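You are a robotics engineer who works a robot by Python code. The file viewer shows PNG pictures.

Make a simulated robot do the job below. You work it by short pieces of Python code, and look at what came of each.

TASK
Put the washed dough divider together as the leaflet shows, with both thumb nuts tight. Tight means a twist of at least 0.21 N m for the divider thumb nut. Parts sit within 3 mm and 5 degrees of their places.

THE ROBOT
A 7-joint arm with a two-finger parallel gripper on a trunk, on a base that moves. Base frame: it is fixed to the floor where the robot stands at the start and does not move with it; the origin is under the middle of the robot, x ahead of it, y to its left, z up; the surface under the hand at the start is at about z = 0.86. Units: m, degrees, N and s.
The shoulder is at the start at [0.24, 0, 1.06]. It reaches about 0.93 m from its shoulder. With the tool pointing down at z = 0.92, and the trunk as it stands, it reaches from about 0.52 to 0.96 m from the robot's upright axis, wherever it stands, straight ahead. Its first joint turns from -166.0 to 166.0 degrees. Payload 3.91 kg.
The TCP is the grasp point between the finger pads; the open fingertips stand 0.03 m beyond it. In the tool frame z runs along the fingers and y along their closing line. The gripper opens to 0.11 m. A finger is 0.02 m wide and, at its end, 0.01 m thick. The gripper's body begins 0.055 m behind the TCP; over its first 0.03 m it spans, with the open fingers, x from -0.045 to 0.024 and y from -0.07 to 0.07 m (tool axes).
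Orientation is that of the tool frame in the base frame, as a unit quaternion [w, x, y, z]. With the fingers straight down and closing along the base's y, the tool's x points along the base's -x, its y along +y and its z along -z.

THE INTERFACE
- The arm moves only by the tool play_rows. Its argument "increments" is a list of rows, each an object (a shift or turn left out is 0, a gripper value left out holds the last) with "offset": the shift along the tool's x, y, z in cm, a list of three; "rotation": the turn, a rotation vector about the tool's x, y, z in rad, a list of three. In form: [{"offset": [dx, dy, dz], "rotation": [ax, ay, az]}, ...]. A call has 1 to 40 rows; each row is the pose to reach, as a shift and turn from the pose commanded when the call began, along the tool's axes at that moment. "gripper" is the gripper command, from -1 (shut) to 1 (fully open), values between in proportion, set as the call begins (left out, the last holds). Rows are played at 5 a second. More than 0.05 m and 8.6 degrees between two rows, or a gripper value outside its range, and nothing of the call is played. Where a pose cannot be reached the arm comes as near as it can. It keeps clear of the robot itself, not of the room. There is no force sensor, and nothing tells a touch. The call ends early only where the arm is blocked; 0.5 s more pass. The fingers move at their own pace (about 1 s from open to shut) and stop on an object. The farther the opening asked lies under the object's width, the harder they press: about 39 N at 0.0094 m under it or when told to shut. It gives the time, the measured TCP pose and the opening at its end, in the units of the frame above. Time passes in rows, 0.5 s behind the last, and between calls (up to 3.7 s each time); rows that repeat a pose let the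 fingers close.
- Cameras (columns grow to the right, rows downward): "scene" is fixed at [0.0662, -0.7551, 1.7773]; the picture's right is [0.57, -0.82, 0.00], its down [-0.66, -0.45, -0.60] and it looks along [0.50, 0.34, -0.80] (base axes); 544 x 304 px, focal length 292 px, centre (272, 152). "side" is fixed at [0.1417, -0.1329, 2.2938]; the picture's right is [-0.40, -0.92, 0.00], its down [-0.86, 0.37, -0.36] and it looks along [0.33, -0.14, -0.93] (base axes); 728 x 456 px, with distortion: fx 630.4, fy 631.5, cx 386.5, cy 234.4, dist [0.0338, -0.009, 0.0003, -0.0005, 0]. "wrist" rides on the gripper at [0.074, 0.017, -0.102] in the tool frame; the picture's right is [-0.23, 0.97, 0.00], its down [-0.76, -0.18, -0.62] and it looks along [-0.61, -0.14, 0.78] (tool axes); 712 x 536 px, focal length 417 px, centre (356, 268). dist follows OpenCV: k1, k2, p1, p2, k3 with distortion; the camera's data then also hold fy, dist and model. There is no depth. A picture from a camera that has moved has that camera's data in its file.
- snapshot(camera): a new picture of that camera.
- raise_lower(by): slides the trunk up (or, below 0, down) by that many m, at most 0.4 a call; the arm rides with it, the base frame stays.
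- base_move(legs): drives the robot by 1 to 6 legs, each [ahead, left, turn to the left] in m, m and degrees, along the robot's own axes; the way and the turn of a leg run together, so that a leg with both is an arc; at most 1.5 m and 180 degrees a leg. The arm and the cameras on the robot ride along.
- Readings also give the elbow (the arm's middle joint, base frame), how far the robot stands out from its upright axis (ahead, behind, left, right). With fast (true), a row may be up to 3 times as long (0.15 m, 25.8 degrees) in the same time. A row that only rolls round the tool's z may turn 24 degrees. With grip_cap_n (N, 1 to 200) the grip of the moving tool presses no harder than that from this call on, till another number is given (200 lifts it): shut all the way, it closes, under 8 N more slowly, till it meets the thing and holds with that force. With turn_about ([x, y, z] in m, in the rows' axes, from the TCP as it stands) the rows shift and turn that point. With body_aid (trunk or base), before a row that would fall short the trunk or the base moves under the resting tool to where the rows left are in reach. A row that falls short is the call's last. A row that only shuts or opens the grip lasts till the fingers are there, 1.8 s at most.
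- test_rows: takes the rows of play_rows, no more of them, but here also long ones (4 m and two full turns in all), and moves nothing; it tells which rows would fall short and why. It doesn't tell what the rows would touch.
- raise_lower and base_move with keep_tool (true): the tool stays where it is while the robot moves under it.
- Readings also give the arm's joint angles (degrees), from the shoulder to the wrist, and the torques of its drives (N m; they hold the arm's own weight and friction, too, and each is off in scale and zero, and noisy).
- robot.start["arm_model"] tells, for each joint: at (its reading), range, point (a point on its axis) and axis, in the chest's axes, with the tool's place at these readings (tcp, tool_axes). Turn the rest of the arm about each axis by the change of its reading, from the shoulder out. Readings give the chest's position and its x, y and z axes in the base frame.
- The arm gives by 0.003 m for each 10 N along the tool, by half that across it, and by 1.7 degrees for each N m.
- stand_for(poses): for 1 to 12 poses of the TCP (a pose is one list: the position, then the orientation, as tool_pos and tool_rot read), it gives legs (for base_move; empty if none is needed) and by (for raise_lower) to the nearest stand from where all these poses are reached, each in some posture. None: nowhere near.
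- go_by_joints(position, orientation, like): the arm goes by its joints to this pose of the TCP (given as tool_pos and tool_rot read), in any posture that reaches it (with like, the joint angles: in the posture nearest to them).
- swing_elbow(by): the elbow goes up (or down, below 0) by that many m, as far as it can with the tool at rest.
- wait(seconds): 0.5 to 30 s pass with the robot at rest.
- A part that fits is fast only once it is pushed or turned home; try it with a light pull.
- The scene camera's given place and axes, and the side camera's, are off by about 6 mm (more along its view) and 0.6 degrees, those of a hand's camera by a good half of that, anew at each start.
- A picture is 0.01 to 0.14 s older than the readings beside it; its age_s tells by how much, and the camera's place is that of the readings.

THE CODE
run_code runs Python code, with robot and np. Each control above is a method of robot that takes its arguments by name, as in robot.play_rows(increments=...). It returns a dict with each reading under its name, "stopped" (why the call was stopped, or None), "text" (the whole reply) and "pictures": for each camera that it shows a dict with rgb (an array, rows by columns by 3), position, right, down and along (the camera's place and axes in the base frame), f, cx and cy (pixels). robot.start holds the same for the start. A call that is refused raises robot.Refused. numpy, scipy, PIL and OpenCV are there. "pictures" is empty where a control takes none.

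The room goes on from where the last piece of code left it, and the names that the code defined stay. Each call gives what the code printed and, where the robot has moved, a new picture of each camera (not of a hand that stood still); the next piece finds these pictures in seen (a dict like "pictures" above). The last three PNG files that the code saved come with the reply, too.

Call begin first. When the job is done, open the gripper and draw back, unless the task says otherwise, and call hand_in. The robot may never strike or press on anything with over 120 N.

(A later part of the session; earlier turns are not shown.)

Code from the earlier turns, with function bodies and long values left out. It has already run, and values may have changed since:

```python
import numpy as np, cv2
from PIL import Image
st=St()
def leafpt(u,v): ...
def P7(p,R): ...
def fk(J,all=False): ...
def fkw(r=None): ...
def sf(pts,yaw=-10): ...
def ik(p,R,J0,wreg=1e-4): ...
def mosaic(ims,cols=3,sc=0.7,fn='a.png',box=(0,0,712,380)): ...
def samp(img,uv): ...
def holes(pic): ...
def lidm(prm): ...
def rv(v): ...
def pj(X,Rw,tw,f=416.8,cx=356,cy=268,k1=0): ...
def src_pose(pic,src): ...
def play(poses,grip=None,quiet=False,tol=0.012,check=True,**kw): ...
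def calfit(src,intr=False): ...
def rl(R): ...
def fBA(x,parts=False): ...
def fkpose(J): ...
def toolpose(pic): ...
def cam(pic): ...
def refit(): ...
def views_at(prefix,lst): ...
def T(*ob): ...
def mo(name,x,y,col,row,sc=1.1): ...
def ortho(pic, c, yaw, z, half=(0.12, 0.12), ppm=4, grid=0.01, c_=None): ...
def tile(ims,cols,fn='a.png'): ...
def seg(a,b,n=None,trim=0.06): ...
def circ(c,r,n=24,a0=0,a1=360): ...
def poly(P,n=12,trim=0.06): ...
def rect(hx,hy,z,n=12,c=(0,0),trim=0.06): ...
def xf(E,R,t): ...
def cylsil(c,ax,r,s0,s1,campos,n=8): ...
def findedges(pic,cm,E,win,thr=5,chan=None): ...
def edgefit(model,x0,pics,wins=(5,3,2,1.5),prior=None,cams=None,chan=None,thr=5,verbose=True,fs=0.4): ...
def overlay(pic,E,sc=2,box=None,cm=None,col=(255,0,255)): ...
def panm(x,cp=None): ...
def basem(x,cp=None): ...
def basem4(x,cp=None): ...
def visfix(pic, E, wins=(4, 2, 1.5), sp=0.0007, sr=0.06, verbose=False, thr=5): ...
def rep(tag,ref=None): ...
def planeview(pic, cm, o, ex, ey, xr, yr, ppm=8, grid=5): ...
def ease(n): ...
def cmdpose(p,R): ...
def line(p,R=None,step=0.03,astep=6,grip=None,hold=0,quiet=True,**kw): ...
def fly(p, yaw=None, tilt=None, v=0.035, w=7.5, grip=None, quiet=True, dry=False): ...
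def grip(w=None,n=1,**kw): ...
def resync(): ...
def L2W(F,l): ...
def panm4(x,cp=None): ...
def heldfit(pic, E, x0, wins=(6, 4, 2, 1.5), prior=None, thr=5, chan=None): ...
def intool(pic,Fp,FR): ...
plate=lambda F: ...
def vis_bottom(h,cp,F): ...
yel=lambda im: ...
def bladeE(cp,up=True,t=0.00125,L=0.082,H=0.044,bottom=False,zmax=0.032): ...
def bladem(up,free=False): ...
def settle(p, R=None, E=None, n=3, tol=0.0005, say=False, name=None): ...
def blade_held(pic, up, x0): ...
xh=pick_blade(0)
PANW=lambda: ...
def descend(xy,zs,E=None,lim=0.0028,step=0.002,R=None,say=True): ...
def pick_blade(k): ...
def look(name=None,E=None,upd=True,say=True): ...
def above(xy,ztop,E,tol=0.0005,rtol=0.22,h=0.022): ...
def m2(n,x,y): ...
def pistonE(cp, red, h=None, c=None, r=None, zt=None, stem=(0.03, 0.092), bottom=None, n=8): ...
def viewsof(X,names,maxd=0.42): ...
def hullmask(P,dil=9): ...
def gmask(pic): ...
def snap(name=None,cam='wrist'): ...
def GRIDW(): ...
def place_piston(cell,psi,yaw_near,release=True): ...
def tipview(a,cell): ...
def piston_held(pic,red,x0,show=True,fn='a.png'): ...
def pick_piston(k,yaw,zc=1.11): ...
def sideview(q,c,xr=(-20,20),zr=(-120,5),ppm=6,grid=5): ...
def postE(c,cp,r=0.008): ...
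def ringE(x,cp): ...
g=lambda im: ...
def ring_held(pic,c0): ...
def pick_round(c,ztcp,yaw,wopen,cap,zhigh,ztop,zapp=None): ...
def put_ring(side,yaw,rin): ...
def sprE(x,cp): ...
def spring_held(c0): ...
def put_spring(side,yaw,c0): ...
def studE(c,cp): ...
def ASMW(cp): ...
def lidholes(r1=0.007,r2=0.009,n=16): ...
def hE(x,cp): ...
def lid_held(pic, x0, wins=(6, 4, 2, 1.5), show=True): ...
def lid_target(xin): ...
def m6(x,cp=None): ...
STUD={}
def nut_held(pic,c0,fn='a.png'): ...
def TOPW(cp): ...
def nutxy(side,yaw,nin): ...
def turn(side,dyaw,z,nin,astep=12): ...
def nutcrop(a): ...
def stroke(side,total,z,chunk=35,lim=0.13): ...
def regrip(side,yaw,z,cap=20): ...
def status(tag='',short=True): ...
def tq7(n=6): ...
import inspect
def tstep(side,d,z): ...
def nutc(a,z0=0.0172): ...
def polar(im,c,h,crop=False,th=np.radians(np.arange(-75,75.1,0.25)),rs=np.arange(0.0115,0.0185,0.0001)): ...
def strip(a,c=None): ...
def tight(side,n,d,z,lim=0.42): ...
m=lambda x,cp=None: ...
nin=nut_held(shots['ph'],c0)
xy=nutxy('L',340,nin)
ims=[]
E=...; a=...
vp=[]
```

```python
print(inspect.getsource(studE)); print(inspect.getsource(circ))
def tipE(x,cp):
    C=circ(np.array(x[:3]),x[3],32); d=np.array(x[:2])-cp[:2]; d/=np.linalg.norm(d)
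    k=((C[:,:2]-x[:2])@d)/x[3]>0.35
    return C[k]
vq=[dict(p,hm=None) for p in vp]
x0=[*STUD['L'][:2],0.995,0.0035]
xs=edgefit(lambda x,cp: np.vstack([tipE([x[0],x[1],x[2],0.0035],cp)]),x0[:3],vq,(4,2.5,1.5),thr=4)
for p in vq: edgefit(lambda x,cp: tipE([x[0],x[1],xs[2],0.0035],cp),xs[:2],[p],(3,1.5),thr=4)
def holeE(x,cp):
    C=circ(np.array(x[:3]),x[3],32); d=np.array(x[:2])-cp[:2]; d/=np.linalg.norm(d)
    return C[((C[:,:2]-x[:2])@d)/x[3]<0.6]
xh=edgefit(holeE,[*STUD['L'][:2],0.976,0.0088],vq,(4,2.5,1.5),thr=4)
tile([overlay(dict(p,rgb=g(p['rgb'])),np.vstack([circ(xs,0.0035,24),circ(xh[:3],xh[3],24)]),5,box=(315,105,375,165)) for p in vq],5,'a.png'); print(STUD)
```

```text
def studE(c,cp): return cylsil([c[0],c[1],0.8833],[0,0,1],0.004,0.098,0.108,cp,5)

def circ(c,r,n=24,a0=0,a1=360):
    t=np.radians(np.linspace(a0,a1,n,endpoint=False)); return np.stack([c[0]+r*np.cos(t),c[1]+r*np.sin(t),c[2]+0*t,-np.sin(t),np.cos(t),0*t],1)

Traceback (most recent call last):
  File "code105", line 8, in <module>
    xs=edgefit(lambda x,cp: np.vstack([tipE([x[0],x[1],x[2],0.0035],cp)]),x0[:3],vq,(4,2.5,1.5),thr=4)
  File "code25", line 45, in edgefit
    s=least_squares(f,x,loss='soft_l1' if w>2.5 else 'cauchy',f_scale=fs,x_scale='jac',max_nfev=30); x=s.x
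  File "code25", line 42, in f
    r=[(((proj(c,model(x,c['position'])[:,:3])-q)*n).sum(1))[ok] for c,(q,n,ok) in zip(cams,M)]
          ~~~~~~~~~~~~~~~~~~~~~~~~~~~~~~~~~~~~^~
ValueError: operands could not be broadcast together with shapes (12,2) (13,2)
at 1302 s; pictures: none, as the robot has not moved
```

```python
def arcE(c,r,cp,half,n,flip=False):
    d=np.array(c[:2])-cp[:2]; a0=np.degrees(np.arctan2(d[1],d[0]))+(180 if flip else 0)
    return circ(np.array(c[:3]),r,n,a0-half,a0+half+2*half/(n-1))
xs=edgefit(lambda x,cp: arcE(x,x[3],cp,70,13),[*STUD['L'][:2],0.995,0.0035],vq,(4,2.5,1.5),thr=4)
for p in vq: edgefit(lambda x,cp: arcE([x[0],x[1],xs[2]],xs[3],cp,70,13),xs[:2],[p],(3,1.5),thr=4)
xh=edgefit(lambda x,cp: arcE(x,x[3],cp,125,24,True),[*STUD['L'][:2],0.976,0.0088],vq,(4,2.5,1.5),thr=4)
tile([overlay(dict(p,rgb=g(p['rgb'])),np.vstack([circ(xs[:3],xs[3],24),circ(xh[:3],xh[3],24)]),5,box=(315,105,375,165)) for p in vq],5,'a.png'); print(STUD)
```

```text
n 65 med 0.35 x [0.7245 0.1229 0.9923 0.0039]
n 13 med 0.05 x [0.7245 0.123 ]
n 13 med 0.1 x [0.7245 0.1225]
n 13 med 0.21 x [0.7245 0.1235]
n 13 med 0.23 x [0.7244 0.123 ]
n 13 med 0.18 x [0.7248 0.1229]
n 120 med 0.27 x [0.725  0.1227 0.9764 0.0088]
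{'R': array([ 0.676 , -0.1225,  0.995 ]), 'L': array([0.7244, 0.123 , 0.995 ])}
at 1302 s; pictures: a.png
```

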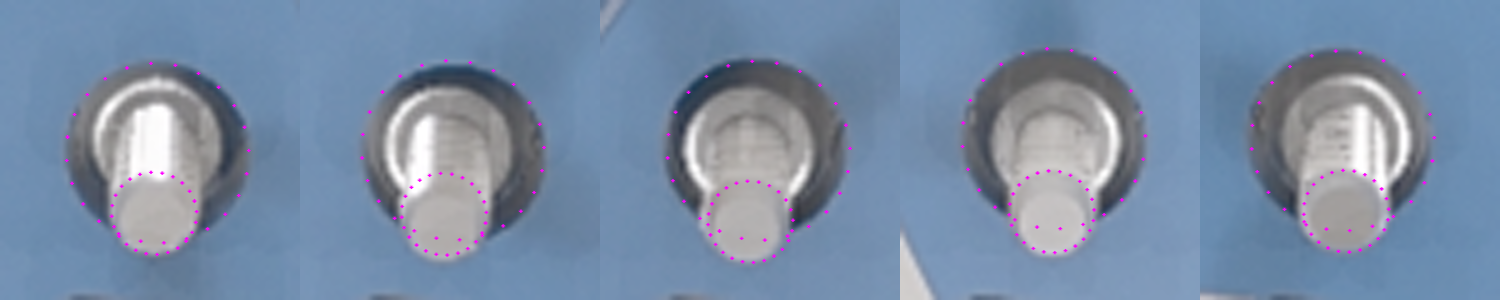

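```python
fly([*STUD['L'][:2],1.075],230); xy=nutxy('L',350,nin); fly([*xy,1.075],350); st.samples=[]
look(); line([*xy,1.066],step=0.005); look()
a=above(xy,1.038,None,tol=0.0004,rtol=0.25,h=0.02); print(st.r['joint angles'])
tile([overlay(dict(a,rgb=g(a['rgb'])),circ(xh[:3],xh[3],24),5,box=(270,110,420,280))],1,'a.png')
```

```text
look None pos [0.7266 0.1229 1.0748] off(mm) [ 1.43  0.06 -0.22] rot [0.03 0.52 0.01] bias [-0.   0.1 -2. ] w 0.028 J7 -149.5 tq [0.36, 21.35, -4.59, -2.4, 0.09, 0.06, 0.1]
look None pos [0.7248 0.123  1.0647] off(mm) [-0.4   0.24 -1.35] rot [ 0.04 -0.04 -0.05] bias [-0.2  0.2 -2.6] w 0.028 J7 -150.9 tq [0.16, 21.34, -5.79, -2.13, -0.04, -0.03, 0.13]
settled [0.15 0.25 0.43] rot [-0.02 -0.09 -0.1 ] tries 3
bias [-1.3416  0.4245 -2.3142] [0.2809 0.2124 0.6697]
[-79.5, 107.4, 92.3, 46.4, 75.6, 100.2, -152.9]
at 1317 s; pictures: scene, wrist, side, a.png
```

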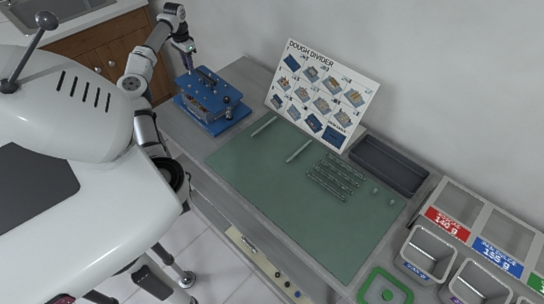

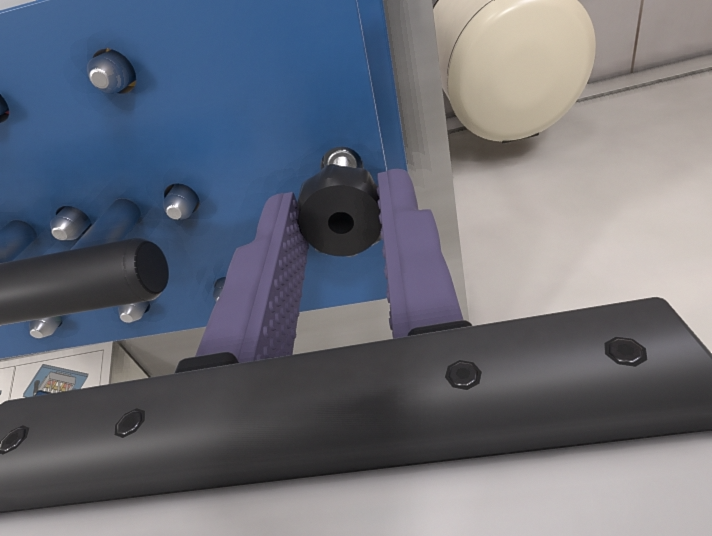

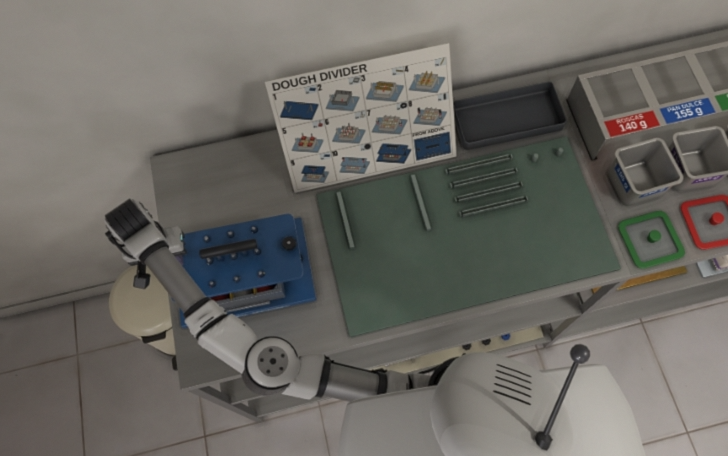

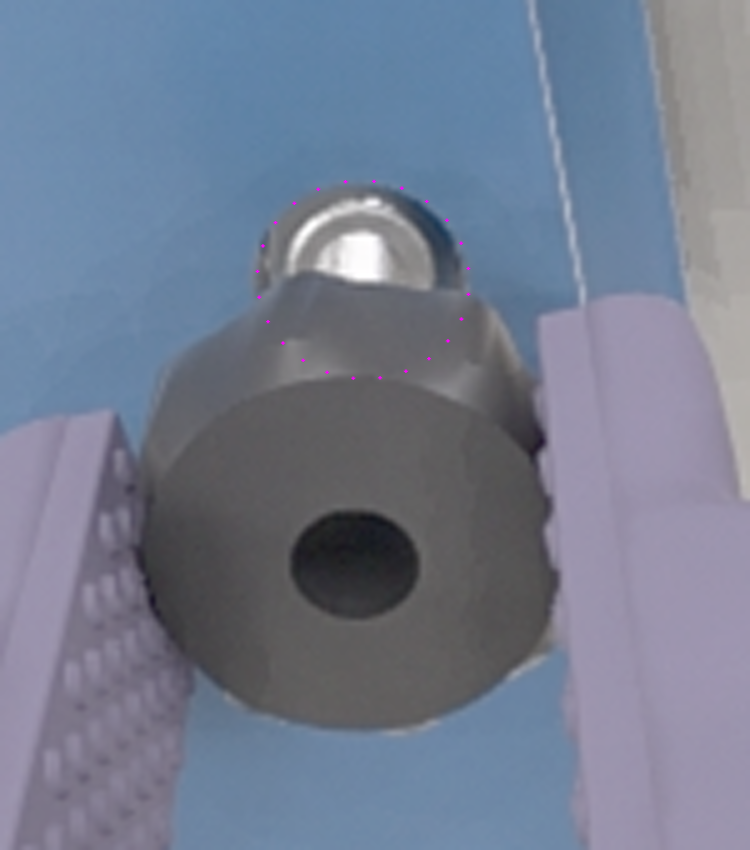

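```python
st.freeze=True
ok,a=descend(xy,[1.035,1.033,1.031,1.029,1.027,1.025,1.023,1.021,1.019,1.0175,1.016],None,lim=0.0022)
n2=nut_held(a,nin,'a.png')
```

```text
z 1.0350 off [ 0.9 -0.5 -0.5] rot [-0.   -0.12  0.  ] w 0.028 tq [0.2, 21.46, -5.93, -1.94, 0.06, -0.02, 0.06]
 z 1.0330 off [ 0.7 -0.2 -0.3] rot [ 0.01 -0.06 -0.04] w 0.028 tq [0.19, 21.26, -5.94, -1.81, 0.04, 0.0, 0.1]
 z 1.0310 off [1.  0.2 0. ] rot [-0.06 -0.02 -0.09] w 0.028 tq [0.84, 20.54, -5.22, -1.91, 0.0, -0.24, 0.16]
 z 1.0290 off [ 0.3  0.  -0.7] rot [ 0.01  0.01 -0.03] w 0.028 tq [0.52, 21.15, -6.13, -1.39, -0.04, -0.44, 0.02]
 z 1.0270 off [ 0.1 -0.4  0.7] rot [ 0.02 -0.02 -0.05] w 0.028 tq [1.03, 20.28, -6.02, -1.13, -0.14, -0.49, 0.06]
 z 1.0250 off [ 0.1 -0.5  0.1] rot [-0.02 -0.04 -0.03] w 0.028 tq [0.7, 21.05, -6.1, -1.68, -0.09, -0.25, 0.11]
 z 1.0230 off [ 0.4 -0.7  0.2] rot [ 0.03 -0.04 -0.06] w 0.028 tq [0.14, 20.74, -6.3, -1.35, -0.04, -0.15, 0.05]
 z 1.0210 off [ 0.8 -0.2 -0.3] rot [ 0.07  0.02 -0.04] w 0.028 tq [1.71, 20.73, -6.27, -1.34, -0.2, -0.68, 0.1]
 z 1.0190 off [ 0.4 -0.2  0.3] rot [ 0.05  0.09 -0.  ] w 0.028 tq [1.9, 21.05, -6.14, -1.72, -0.15, -0.79, 0.16]
 z 1.0175 off [-0.1  0.4  1.1] rot [-0.03  0.13  0.02] w 0.028 tq [1.22, 20.43, -6.19, -1.13, -0.16, -0.86, 0.05]
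 z 1.0160 off [ 0.1 -0.1  2.7] rot [0.01 0.1  0.02] w 0.028 tq [2.07, 18.86, -5.68, -0.75, -0.32, -0.9, 0.03]
CONTACT at [0.7253 0.1227 1.0187]
nut hole centre in hand [ 1.06  0.09 17.42  4.29] expected [ 0.81  0.04 17.42]
at 1323 s; pictures: scene, wrist, side, a.png
```

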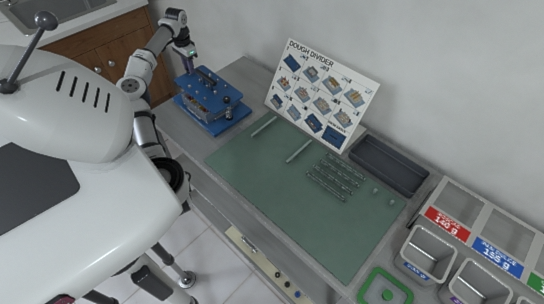

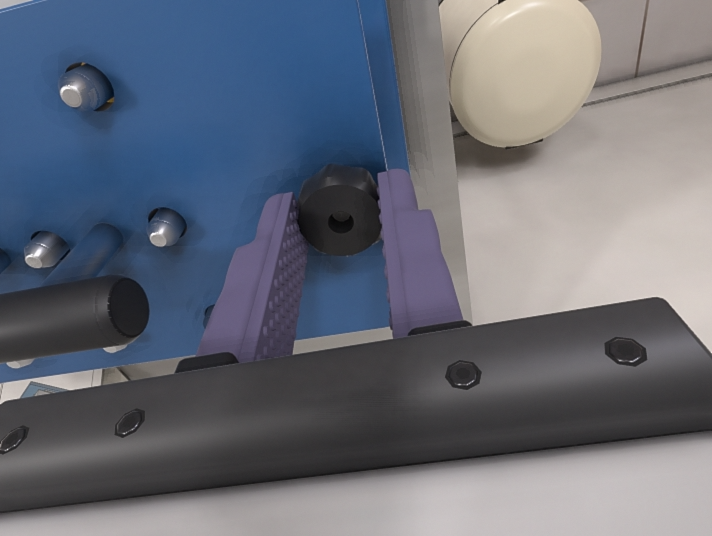

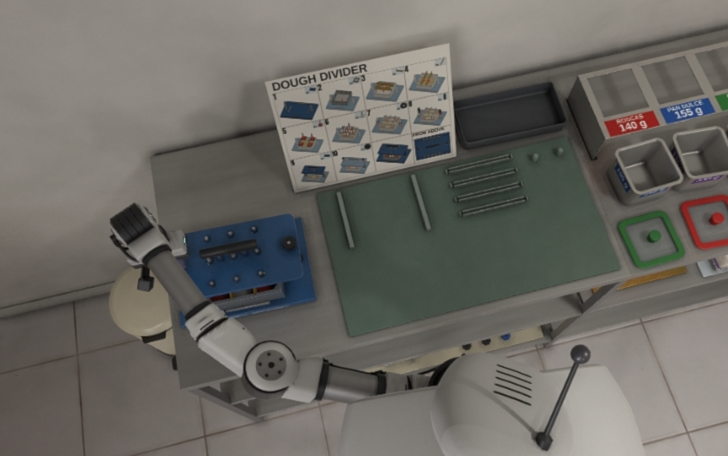

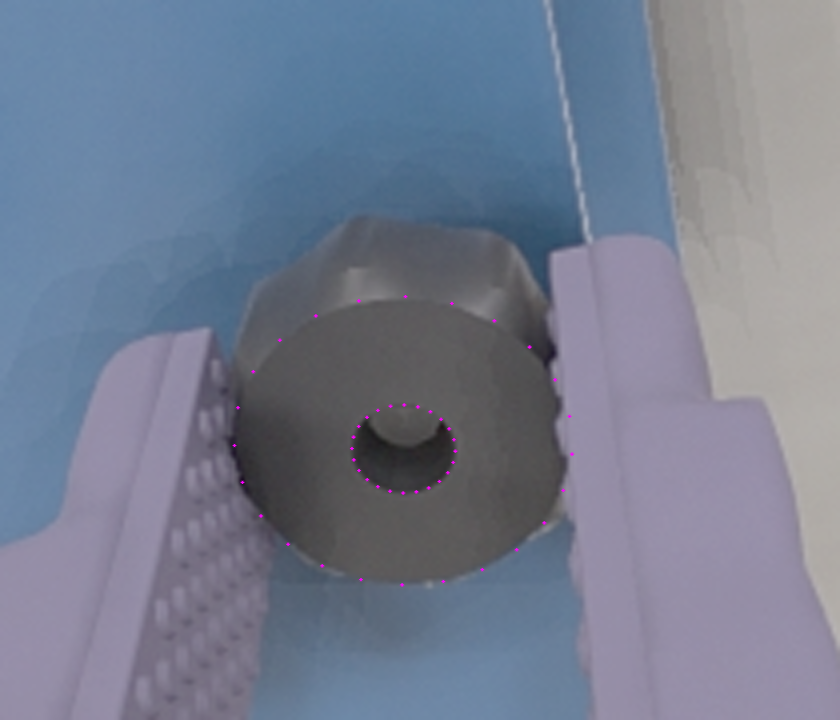

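```python
st.b=st.b+np.array([0.0006,-0.0002,0]); nin=np.array([0.0009,0,0.0174])
crops=[]; z=1.0165; totL=0
for i in range(9):
    z-=0.00125*35/360*0.6
    turn('L',-35,z,nin); totL+=35; a=status('J7 %.0f'%st.r['joint angles'][6]); crops.append(nutcrop(a))
    if abs(st.r['joint torques'][6]-0.12)>0.15: print('TORQUE'); break
tile(crops,5,'a.png')
```

```text
J7 -119 yaw 315 z 1.0193 off [-0.   0.6  2.8] lag 0.07 w 0.028 tq567 [-0.34, 0.3, 0.17]
J7 -84 yaw 280 z 1.0187 off [0.3 0.1 2.4] lag -0.12 w 0.028 tq567 [-0.41, 0.13, 0.12]
J7 -50 yaw 245 z 1.0183 off [0.5 0.3 2. ] lag 0.13 w 0.028 tq567 [-0.35, 0.84, 0.19]
J7 -15 yaw 210 z 1.0181 off [-0.1  0.1  1.9] lag 0.02 w 0.028 tq567 [0.2, 0.23, 0.14]
J7 20 yaw 175 z 1.0177 off [ 0.9 -0.5  1.6] lag 0.07 w 0.028 tq567 [-0.18, -0.04, 0.18]
J7 55 yaw 140 z 1.0179 off [ 0.3 -0.2  1.8] lag -0.09 w 0.028 tq567 [0.11, 0.36, 0.19]
J7 90 yaw 105 z 1.0179 off [-0.2 -0.5  1.9] lag -0.07 w 0.028 tq567 [0.22, 0.2, 0.14]
J7 125 yaw 70 z 1.0176 off [-0.5 -0.7  1.7] lag 0.14 w 0.028 tq567 [-0.07, 0.01, 0.2]
J7 160 yaw 35 z 1.0175 off [-0.3 -0.6  1.7] lag -0.19 w 0.028 tq567 [-0.47, 0.08, 0.11]
at 1332 s; pictures: scene, wrist, side, a.png
```

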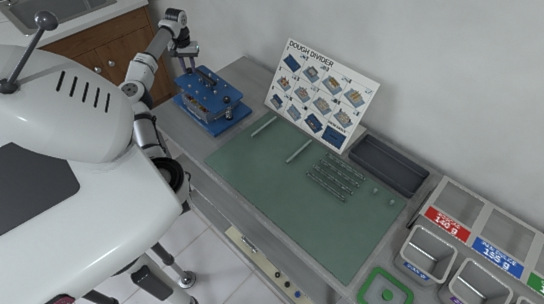

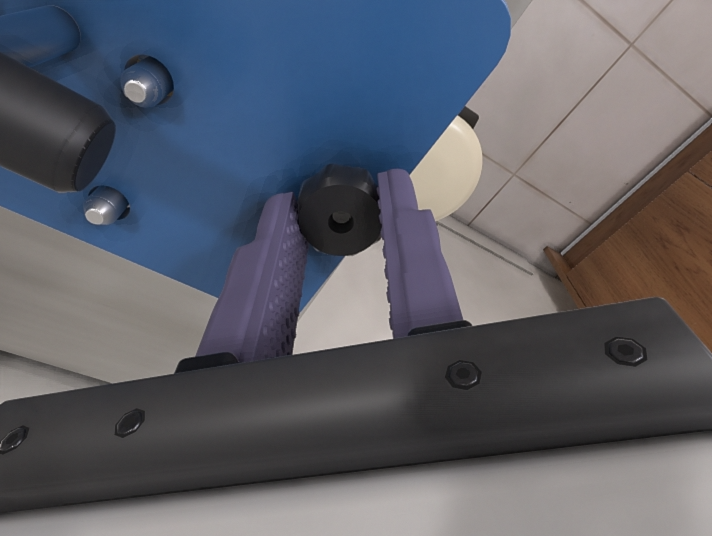

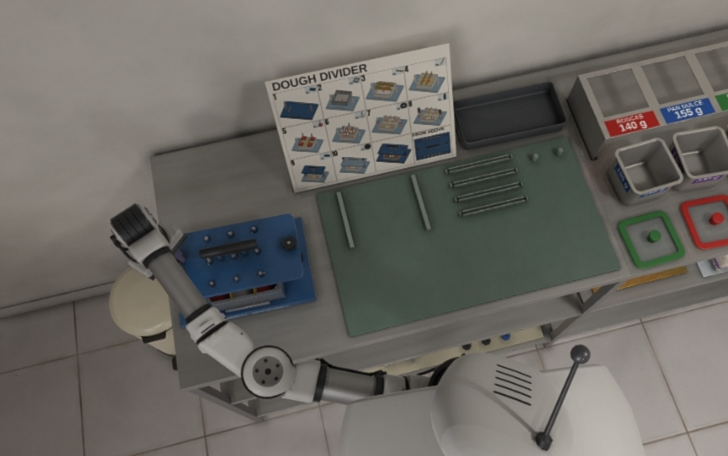

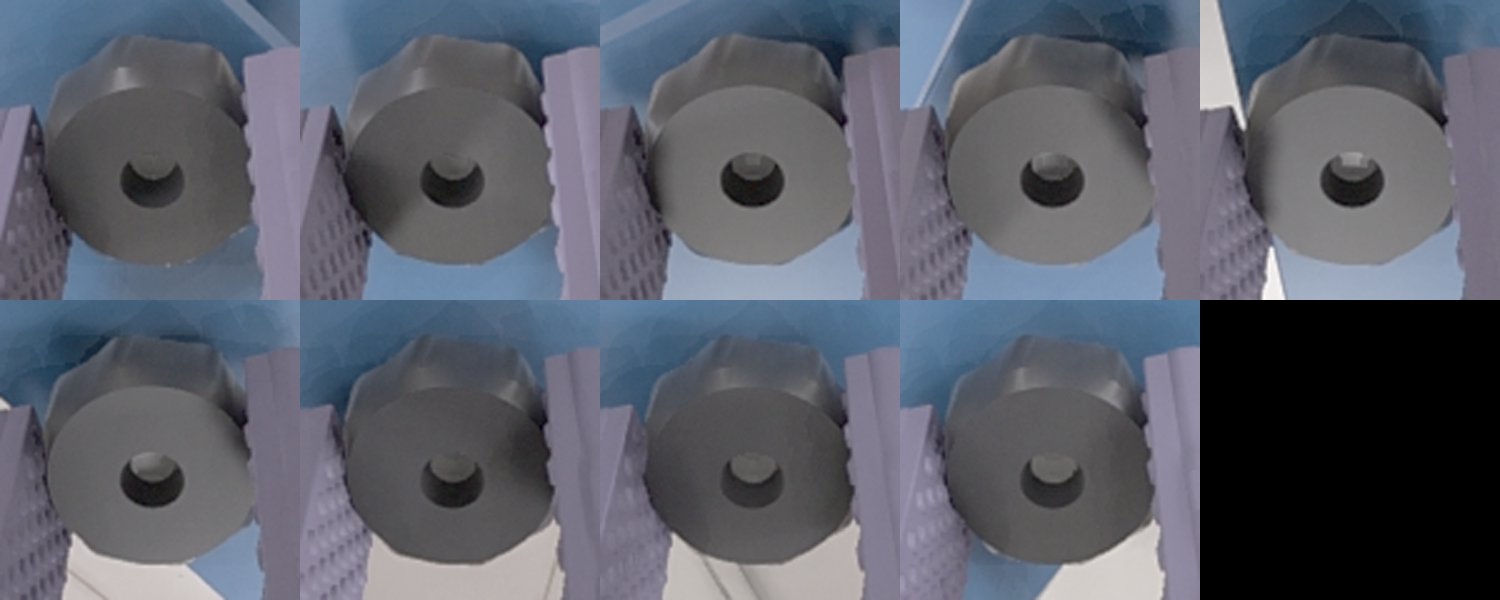

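```python
a=regrip('L',350,1.0172); crops=[nutcrop(a)]
hit,z,cr=stroke('L',315,1.0165,chunk=45,lim=0.15); totL+=350-st.yaw; crops+=cr[-1:]
if not hit:
    a=regrip('L',350,1.0161); crops+=[nutcrop(a)]
    hit,z,cr=stroke('L',315,1.0154,chunk=45,lim=0.15); totL+=350-st.yaw; crops+=cr[-1:]
print(totL); tile(crops,4,'a.png')
```

```text
settled [-0.03  0.02 -0.6 ] rot [ 0.07 -0.04  0.2 ] tries 1
gripped yaw 350 z 1.0163 off [ 0.2 -0.4 -0.9] lag 0.10 w 0.0281 tq567 [0.54, 0.16, 0.14]
 yaw 305 z 1.0162 off [ 0.4 -0.2 -0.1] lag -0.47 w 0.0281 tq567 [0.6, 0.1, 0.15]
 yaw 260 z 1.0168 off [-0.1  0.3  0.6] lag -0.39 w 0.0281 tq567 [0.75, -0.28, 0.15]
 yaw 215 z 1.0162 off [ 0.4 -0.3  0.2] lag -0.40 w 0.0281 tq567 [0.61, 0.21, 0.2]
 yaw 170 z 1.0162 off [-0.3  0.5  0.3] lag -0.39 w 0.0281 tq567 [1.13, -0.5, 0.12]
 yaw 125 z 1.0156 off [-0.   0.3 -0.1] lag -0.42 w 0.0281 tq567 [0.82, -0.53, 0.19]
 yaw 80 z 1.0159 off [ 0.2 -0.3  0.3] lag -0.17 w 0.0281 tq567 [0.57, 0.15, 0.2]
 yaw 35 z 1.0155 off [-0.1  0.1  0.1] lag -0.25 w 0.0281 tq567 [0.81, 0.41, 0.17]
settled [ 0.33 -0.63 -0.7 ] rot [ 0.16  0.41 -0.02] tries 3
gripped yaw 350 z 1.0155 off [ 0.3 -0.2 -0.6] lag 0.02 w 0.0278 tq567 [0.03, 0.06, 0.12]
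 yaw 305 z 1.0154 off [ 0.2 -0.5  0.1] lag -0.08 w 0.0278 tq567 [0.03, 0.1, 0.1]
 yaw 260 z 1.0151 off [-0.2 -0.2  0. ] lag -0.27 w 0.0278 tq567 [0.14, 0.19, 0.11]
 yaw 215 z 1.0154 off [ 0.1 -0.5  0.5] lag 0.14 w 0.0278 tq567 [0.1, 0.02, 0.2]
 yaw 170 z 1.0160 off [-0.2 -0.3  1.2] lag -0.15 w 0.0278 tq567 [-0.29, -0.26, 0.1]
 yaw 125 z 1.0153 off [-0.1 -0.2  0.7] lag 0.04 w 0.0278 tq567 [0.12, -0.72, 0.1]
 yaw 80 z 1.0150 off [0.1 0.1 0.6] lag -0.25 w 0.0278 tq567 [-0.02, -0.04, 0.1]
 yaw 35 z 1.0148 off [ 0.4 -0.3  0.5] lag -0.20 w 0.0278 tq567 [0.18, -0.7, 0.17]
945.0
at 1387 s; pictures: scene, wrist, side, a.png
```

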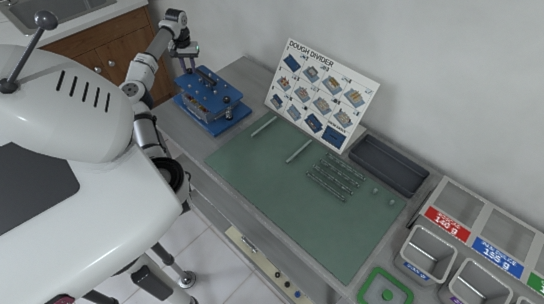

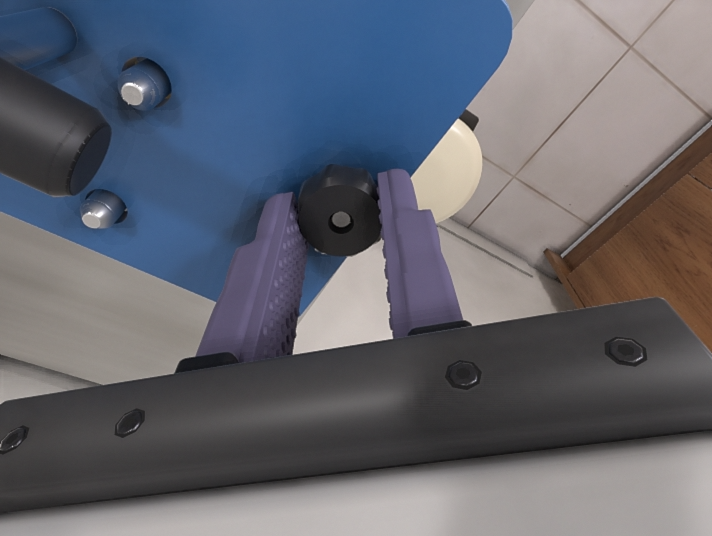

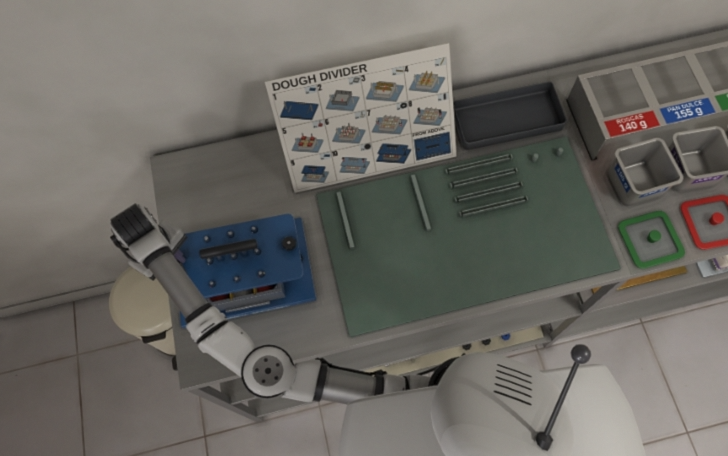

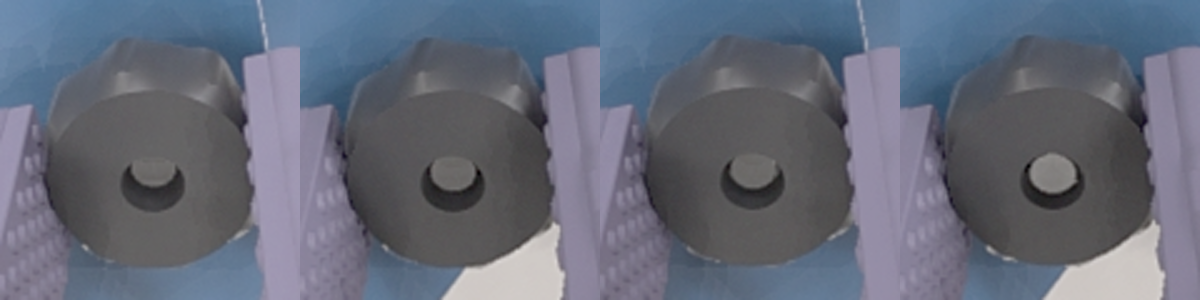

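```python
a=regrip('L',350,1.0150); crops=[nutcrop(a)]
hit,z,cr=stroke('L',315,1.0145,chunk=35,lim=0.15); totL+=350-st.yaw; crops+=cr[-1:]
print(totL,hit)
if not hit:
    a=regrip('L',350,1.0138,cap=200); crops+=[nutcrop(a)]
    st.r=robot.wait(seconds=1.0); TZL=tq7(10); print('zero',TZL)
tile(crops,4,'a.png')
```

```text
settled [-0.36 -0.15 -0.05] rot [ 0.07 -0.07  0.03] tries 3
gripped yaw 350 z 1.0150 off [-0.1 -0.2 -0. ] lag -0.06 w 0.0278 tq567 [0.52, 0.2, 0.13]
 yaw 315 z 1.0151 off [-0.3 -0.   0.7] lag 0.01 w 0.0278 tq567 [0.23, -0.17, 0.17]
 yaw 280 z 1.0154 off [0.  0.1 1.1] lag -0.23 w 0.0278 tq567 [0.02, 0.04, 0.13]
 yaw 245 z 1.0149 off [0.3 0.5 0.8] lag -0.12 w 0.0278 tq567 [0.09, 0.12, 0.16]
 yaw 210 z 1.0149 off [ 1.  -0.5  0.9] lag -0.17 w 0.0278 tq567 [0.16, 0.05, 0.14]
 yaw 175 z 1.0152 off [ 0.2 -0.4  1.3] lag -0.34 w 0.0278 tq567 [-0.1, 0.78, 0.15]
 yaw 140 z 1.0151 off [0.1 0.  1.3] lag -0.47 w 0.0278 tq567 [0.44, 0.4, 0.11]
 yaw 105 z 1.0148 off [ 0.1 -0.1  1.2] lag -0.54 w 0.0278 tq567 [0.71, -0.35, 0.11]
 yaw 70 z 1.0145 off [-0.1 -0.7  0.9] lag -0.39 w 0.0278 tq567 [0.79, -0.44, 0.2]
 yaw 35 z 1.0146 off [-0.3 -0.2  1.2] lag -0.22 w 0.0278 tq567 [0.28, -0.63, 0.15]
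1260.0 False
settled [-0.43  0.42  0.04] rot [-0.45  0.05  0.31] tries 1
gripped yaw 350 z 1.0130 off [ 0.5 -0.3 -0.8] lag 0.25 w 0.0279 tq567 [0.51, 0.25, 0.12]
zero (np.float64(0.097), np.float64(0.007218032973047435))
at 1438 s; pictures: scene, wrist, side, a.png
```

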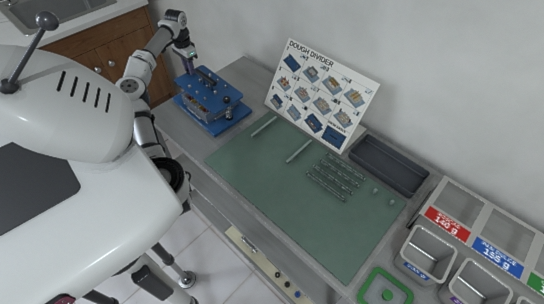

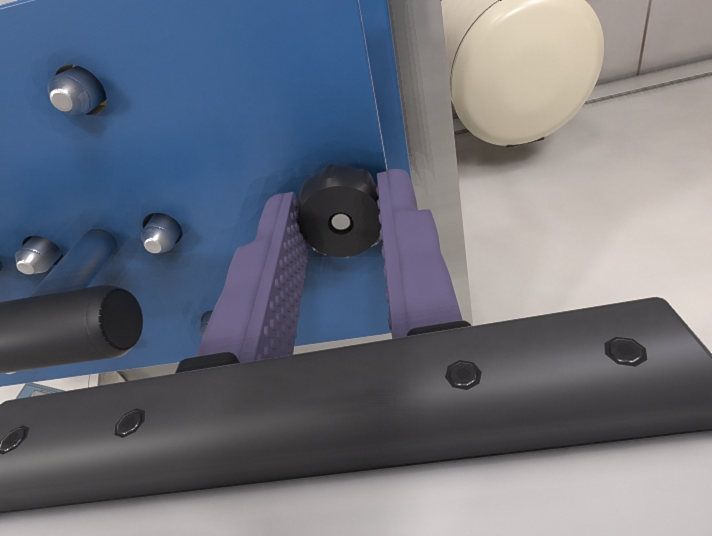

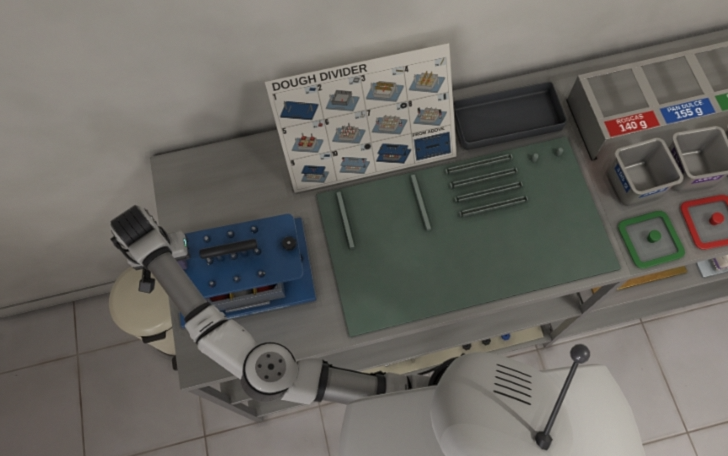

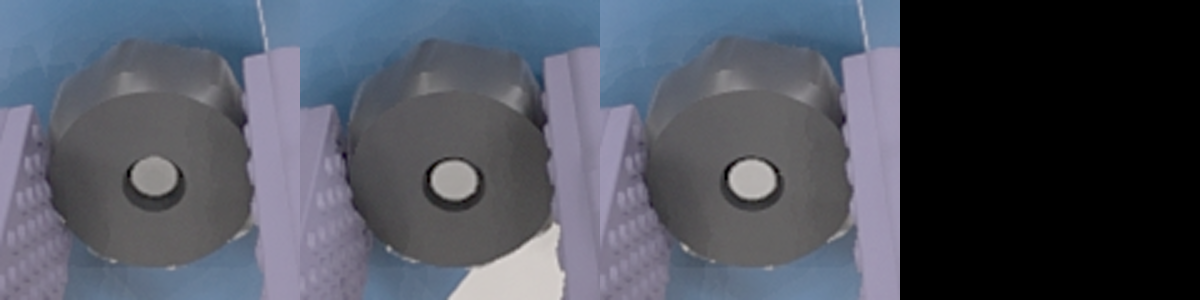

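```python
z=1.0132; T=[]; S=[]
while st.yaw>=45:
    z-=0.00125*10/360
    t0,a=tstep('L',10,z); totL+=10; T.append(t0); S.append(strip(a))
    if t0>0.55 or (len(T)>=3 and np.mean(T[-2:])>0.41): print('LIMIT'); break
print(totL)
Image.fromarray(cv2.resize(np.vstack(S[::2]+S[-1:]),None,fx=1.2,fy=0.8)).save('a.png')
```

```text
imm 0.16 J7 -144.5 yaw 340 z 1.0134 off [ 0.5 -0.5  0.2] lag 0.21 w 0.0279 tq567 [0.4, 0.27, 0.16]
imm 0.17 J7 -134.4 yaw 330 z 1.0133 off [ 0.8 -0.6  0.2] lag 0.23 w 0.0279 tq567 [0.22, 0.23, 0.17]
imm 0.15 J7 -124.5 yaw 320 z 1.0136 off [ 0.4 -0.3  0.5] lag 0.14 w 0.0279 tq567 [0.14, 0.5, 0.15]
imm 0.17 J7 -114.4 yaw 310 z 1.0133 off [ 0.5 -0.7  0.2] lag 0.07 w 0.0279 tq567 [0.2, 0.19, 0.17]
imm 0.15 J7 -104.2 yaw 300 z 1.0133 off [-0.  -0.1  0.3] lag -0.09 w 0.0279 tq567 [0.3, -0.29, 0.15]
imm 0.14 J7 -94.1 yaw 290 z 1.0134 off [ 0.2 -0.4  0.4] lag -0.26 w 0.0279 tq567 [0.3, 0.25, 0.14]
imm 0.11 J7 -84.4 yaw 280 z 1.0130 off [-0.1 -0.5  0.1] lag -0.12 w 0.0279 tq567 [0.08, -0.05, 0.11]
imm 0.13 J7 -74.8 yaw 270 z 1.0135 off [ 0.5 -1.1  0.6] lag 0.13 w 0.0279 tq567 [0.03, 0.1, 0.13]
imm 0.10 J7 -64.5 yaw 260 z 1.0131 off [ 0.1 -0.9  0.2] lag -0.20 w 0.0279 tq567 [0.38, 0.61, 0.1]
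imm 0.15 J7 -54.5 yaw 250 z 1.0131 off [-0.5 -0.5  0.2] lag -0.29 w 0.0279 tq567 [0.45, 0.24, 0.15]
imm 0.18 J7 -44.5 yaw 240 z 1.0135 off [-0.2 -0.7  0.7] lag -0.24 w 0.0279 tq567 [0.56, 0.32, 0.18]
imm 0.21 J7 -34.6 yaw 230 z 1.0132 off [-0.1 -0.5  0.4] lag -0.18 w 0.0279 tq567 [0.55, 0.36, 0.21]
imm 0.25 J7 -24.6 yaw 220 z 1.0132 off [ 0.1 -0.9  0.4] lag -0.28 w 0.0279 tq567 [0.58, 0.13, 0.25]
imm 0.24 J7 -15.1 yaw 210 z 1.0131 off [-0.  -0.8  0.4] lag 0.13 w 0.0279 tq567 [0.17, 0.04, 0.24]
imm 0.10 J7 -5.1 yaw 200 z 1.0134 off [-0.  -0.3  0.8] lag 0.10 w 0.0279 tq567 [0.07, -0.14, 0.1]
imm 0.26 J7 4.6 yaw 190 z 1.0130 off [-0.5 -0.4  0.3] lag 0.29 w 0.0279 tq567 [-0.14, 0.62, 0.26]
imm 0.27 J7 14.9 yaw 180 z 1.0132 off [-0.  -0.6  0.6] lag 0.02 w 0.0279 tq567 [0.18, -0.23, 0.27]
imm 0.34 J7 24.6 yaw 170 z 1.0128 off [-0.2 -0.5  0.3] lag 0.30 w 0.0279 tq567 [0.1, -0.3, 0.34]
imm 0.29 J7 34.7 yaw 160 z 1.0131 off [-0.3 -0.1  0.5] lag 0.11 w 0.0279 tq567 [0.13, -0.2, 0.29]
imm 0.34 J7 44.7 yaw 150 z 1.0135 off [-0.6 -0.3  0.9] lag 0.14 w 0.0279 tq567 [0.11, -0.25, 0.34]
imm 0.39 J7 54.6 yaw 140 z 1.0128 off [-0.8  0.1  0.3] lag 0.25 w 0.0279 tq567 [0.16, -0.29, 0.39]
imm 0.40 J7 64.6 yaw 130 z 1.0129 off [-0.8 -0.1  0.5] lag 0.22 w 0.0279 tq567 [0.12, -0.31, 0.4]
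imm 0.45 J7 74.5 yaw 120 z 1.0134 off [-0.6  0.3  1. ] lag 0.32 w 0.0279 tq567 [0.17, -0.46, 0.45]
LIMIT
1490.0
at 1452 s; pictures: scene, wrist, side, a.png
```

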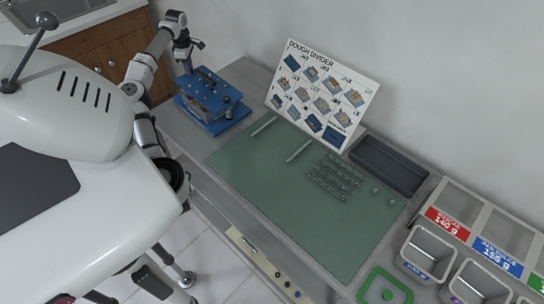

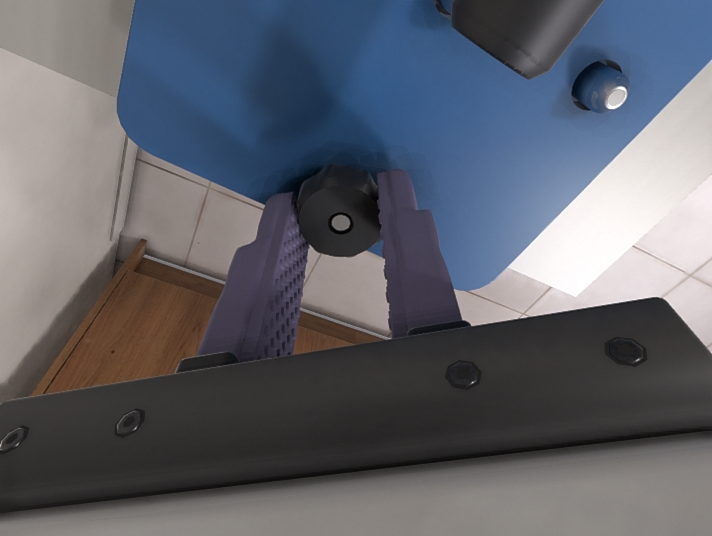

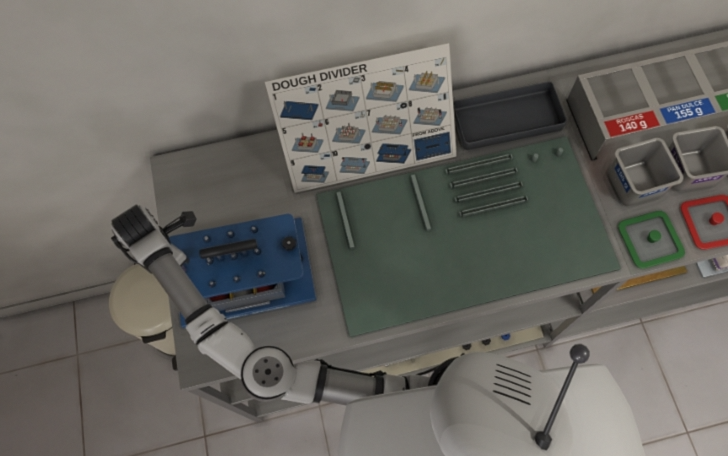

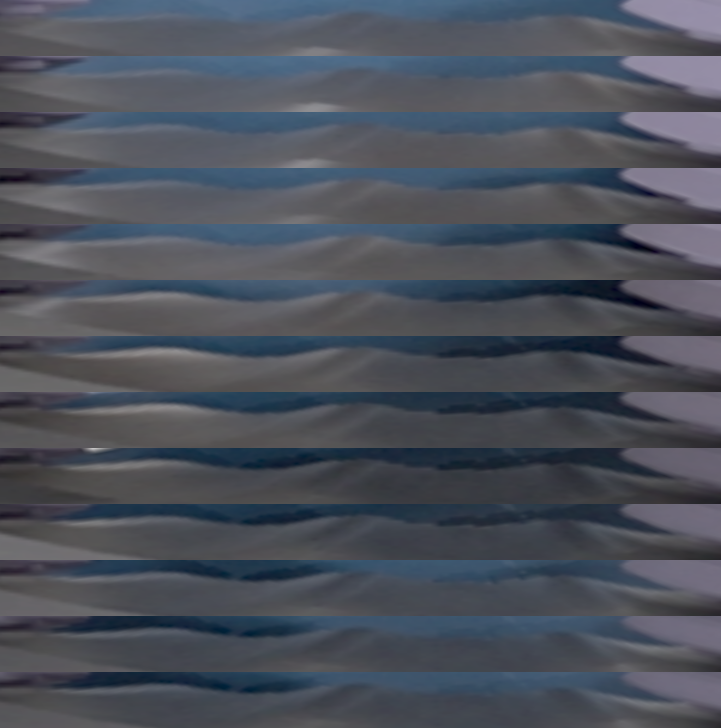

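```python
for i in range(3):
    t0,a=tstep('L',5,z); totL+=5
    if t0>0.56: break
c1=nutcrop(a)
line([*STUD['L'][:2],z+0.0032],step=0.001); a=status('pull'); c2=nutcrop(a)
line([*STUD['L'][:2],z+0.0005],step=0.001); a=status('back')
tile([c1,c2,nutcrop(a)],3,'a.png')
grip(0.044,n=4); st.heldmask=None; st.freeze=False
line([*STUD['L'][:2],1.03],step=0.005); fly([*STUD['L'][:2],1.11],v=0.03); a=look('nL')
```

```text
imm 0.46 J7 79.2 yaw 115 z 1.0128 off [-0.5  0.   0.4] lag 0.62 w 0.0279 tq567 [0.13, -0.39, 0.46]
imm 0.44 J7 84.3 yaw 110 z 1.0126 off [-0.6  0.1  0.2] lag 0.53 w 0.0279 tq567 [0.15, -0.41, 0.44]
imm 0.49 J7 89.2 yaw 105 z 1.0127 off [-0.7  0.4  0.3] lag 0.60 w 0.0279 tq567 [0.19, -0.45, 0.49]
pull yaw 105 z 1.0126 off [-0.6  0.2 -3. ] lag 0.22 w 0.0279 tq567 [0.13, -0.65, 0.23]
back yaw 105 z 1.0126 off [-0.6  0.2 -0.3] lag 0.17 w 0.0279 tq567 [0.2, -0.49, 0.25]
look nL pos [0.7249 0.1227 1.1112] off(mm) [ 0.5  -0.27  1.19] rot [ 0.01 -0.24 -0.06] bias [-0.2 -0.  -2.9] w 0.0433 J7 98.1 tq [0.24, 21.72, -4.15, -0.29, 0.09, 0.05, 0.11]
at 1461 s; pictures: scene, wrist, side, a.png
```

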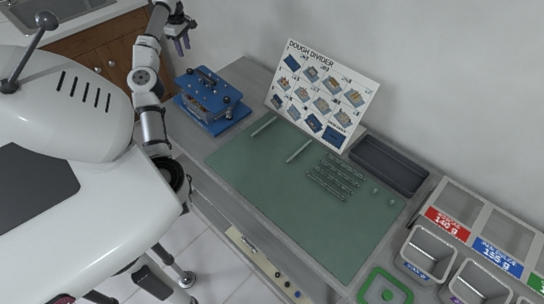

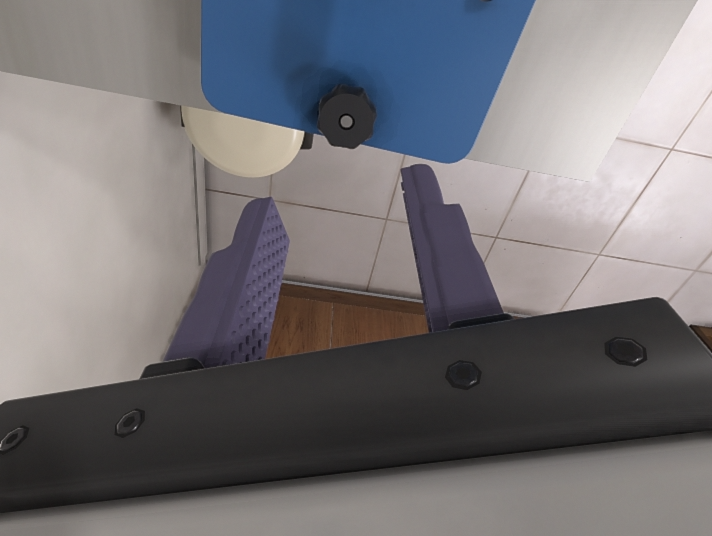

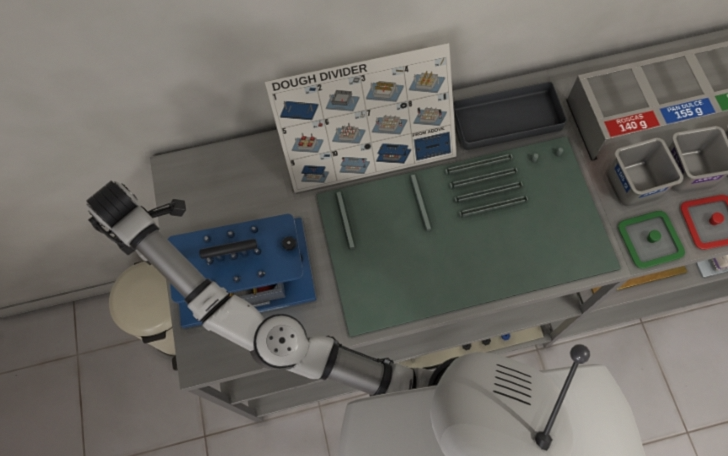

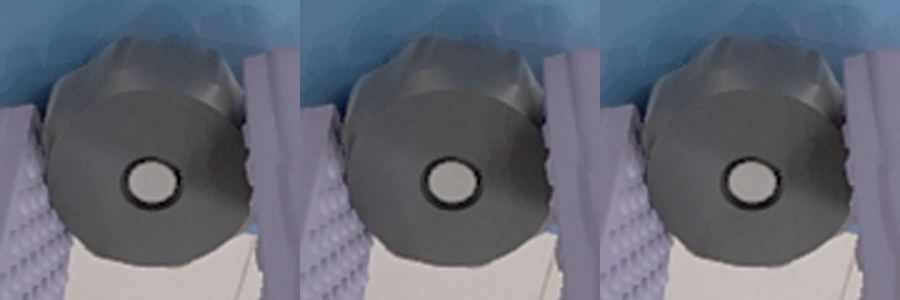

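```python
fly([0.70,0.0,1.12],120); fly([*STUD['R'][:2],1.09],139); a=look()
line([*STUD['R'][:2],1.06],step=0.01); a=look()
line([*STUD['R'][:2],1.04],step=0.008); a=look()
tile([overlay(dict(a,rgb=g(a['rgb'])),np.vstack([circ(np.r_[STUD['R'][:2],0.996],0.0042,24),circ(np.r_[STUD['R'][:2],0.996],0.014,36)]),4,box=(250,120,440,260))],1,'a.png')
```

```text
look None pos [ 0.6747 -0.1214  1.0923] off(mm) [-1.36  1.19  2.3 ] rot [0.3  0.03 0.24] bias [-1.6  1.2 -0.6] w 0.0433 J7 15.4 tq [-0.05, 14.45, -8.03, -3.19, 0.02, -0.03, 0.12]
look None pos [ 0.677  -0.1242  1.0591] off(mm) [ 0.96 -1.61 -0.85] rot [-0.4   0.23 -0.34] bias [-1.1  0.4 -1.1] w 0.0433 J7 14.9 tq [0.03, 14.46, -7.91, -3.21, 0.07, 0.08, 0.14]
look None pos [ 0.6752 -0.1227  1.0394] off(mm) [-0.8  -0.12 -0.6 ] rot [-0.02 -0.18  0.07] bias [-1.4  0.3 -1.3] w 0.0433 J7 13.9 tq [-0.12, 15.05, -8.33, -2.52, 0.06, -0.05, 0.13]
at 1466 s; pictures: scene, wrist, side, a.png
```

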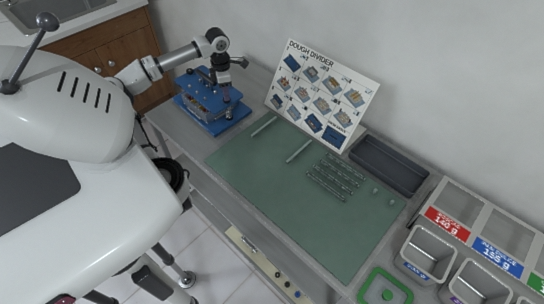

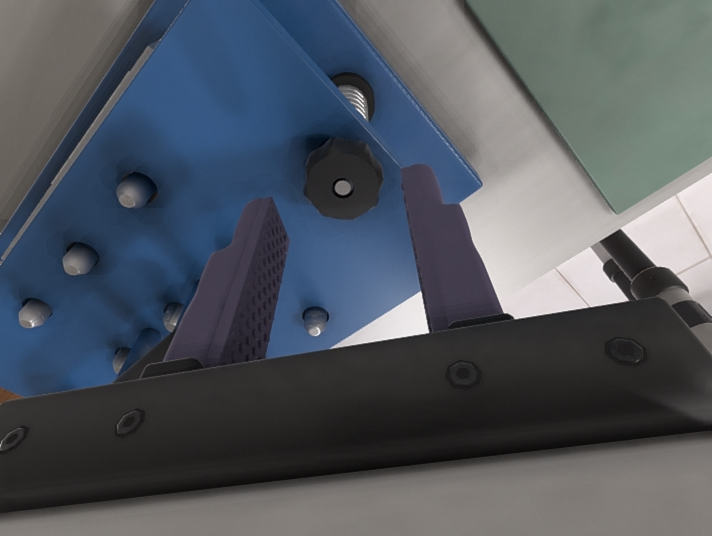

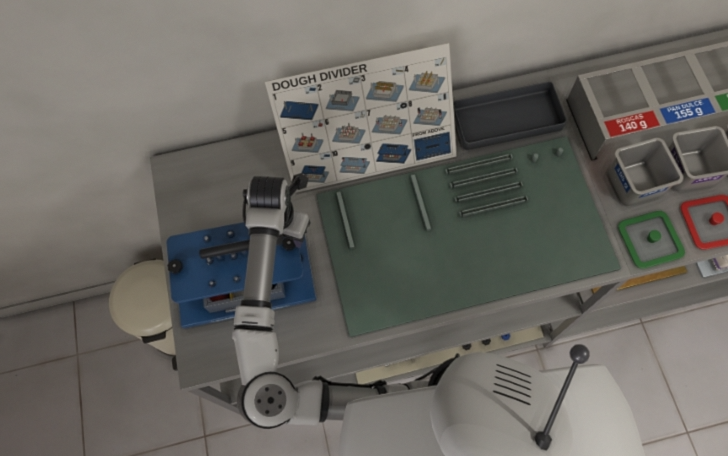

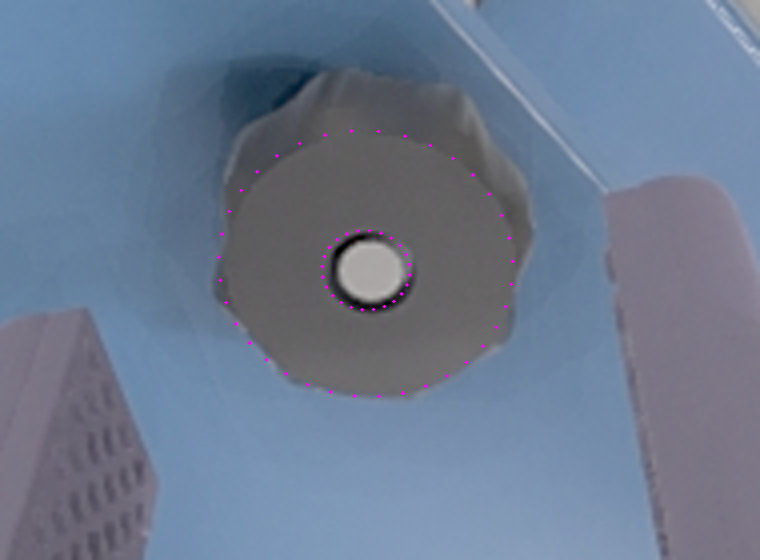

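```python
line([*STUD['R'][:2],1.022],step=0.005); look(say=False); line([*STUD['R'][:2],1.016],step=0.003); look(say=False)
gp=[*STUD['R'][:2],1.0132]; line(gp,step=0.002); a=settle(gp,tol=0.0007); st.freeze=True
print('zero',tq7(6))
grip(None,n=2,grip_cap_n=200); st.r=robot.wait(seconds=2.0); a=status('gripped'); S=[strip(a)]
z=1.0130
for i in range(4):
    t0,a=tstep('R',4,z); S.append(strip(a))
    if t0>0.58: break
line([*STUD['R'][:2],z+0.0032],step=0.001); a=status('pull')
line([*STUD['R'][:2],z+0.0005],step=0.001); a=status('back')
Image.fromarray(cv2.resize(np.vstack(S),None,fx=1.2,fy=1.0)).save('a.png')
```

```text
settled [ 0.1  -0.81  0.63] rot [-0.13 -0.15  0.08] tries 3
zero (np.float64(0.10666666666666667), np.float64(0.003042903097250924))
gripped yaw 139 z 1.0141 off [-0.1 -0.7  0.9] lag 0.08 w 0.0276 tq567 [-0.05, 0.07, 0.1]
imm 0.51 J7 16.6 yaw 135 z 1.0138 off [ 0.1 -0.   0.8] lag 0.62 w 0.0276 tq567 [0.22, 0.52, 0.51]
imm 0.50 J7 20.4 yaw 131 z 1.0145 off [ 0.3 -0.3  1.5] lag 0.72 w 0.0276 tq567 [0.3, 0.0, 0.5]
imm 0.49 J7 24.2 yaw 127 z 1.0143 off [ 0.4 -0.7  1.3] lag 0.70 w 0.0276 tq567 [0.25, 0.0, 0.49]
imm 0.50 J7 28.0 yaw 123 z 1.0139 off [-0.1 -0.7  0.9] lag 0.81 w 0.0276 tq567 [0.11, 0.12, 0.5]
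pull yaw 123 z 1.0141 off [ 0.1 -0.7 -2.1] lag 0.33 w 0.0276 tq567 [0.52, -0.29, 0.31]
back yaw 123 z 1.0140 off [-0.1 -1.   0.5] lag 0.22 w 0.0276 tq567 [0.06, -0.07, 0.22]
at 1479 s; pictures: scene, wrist, side, a.png
```

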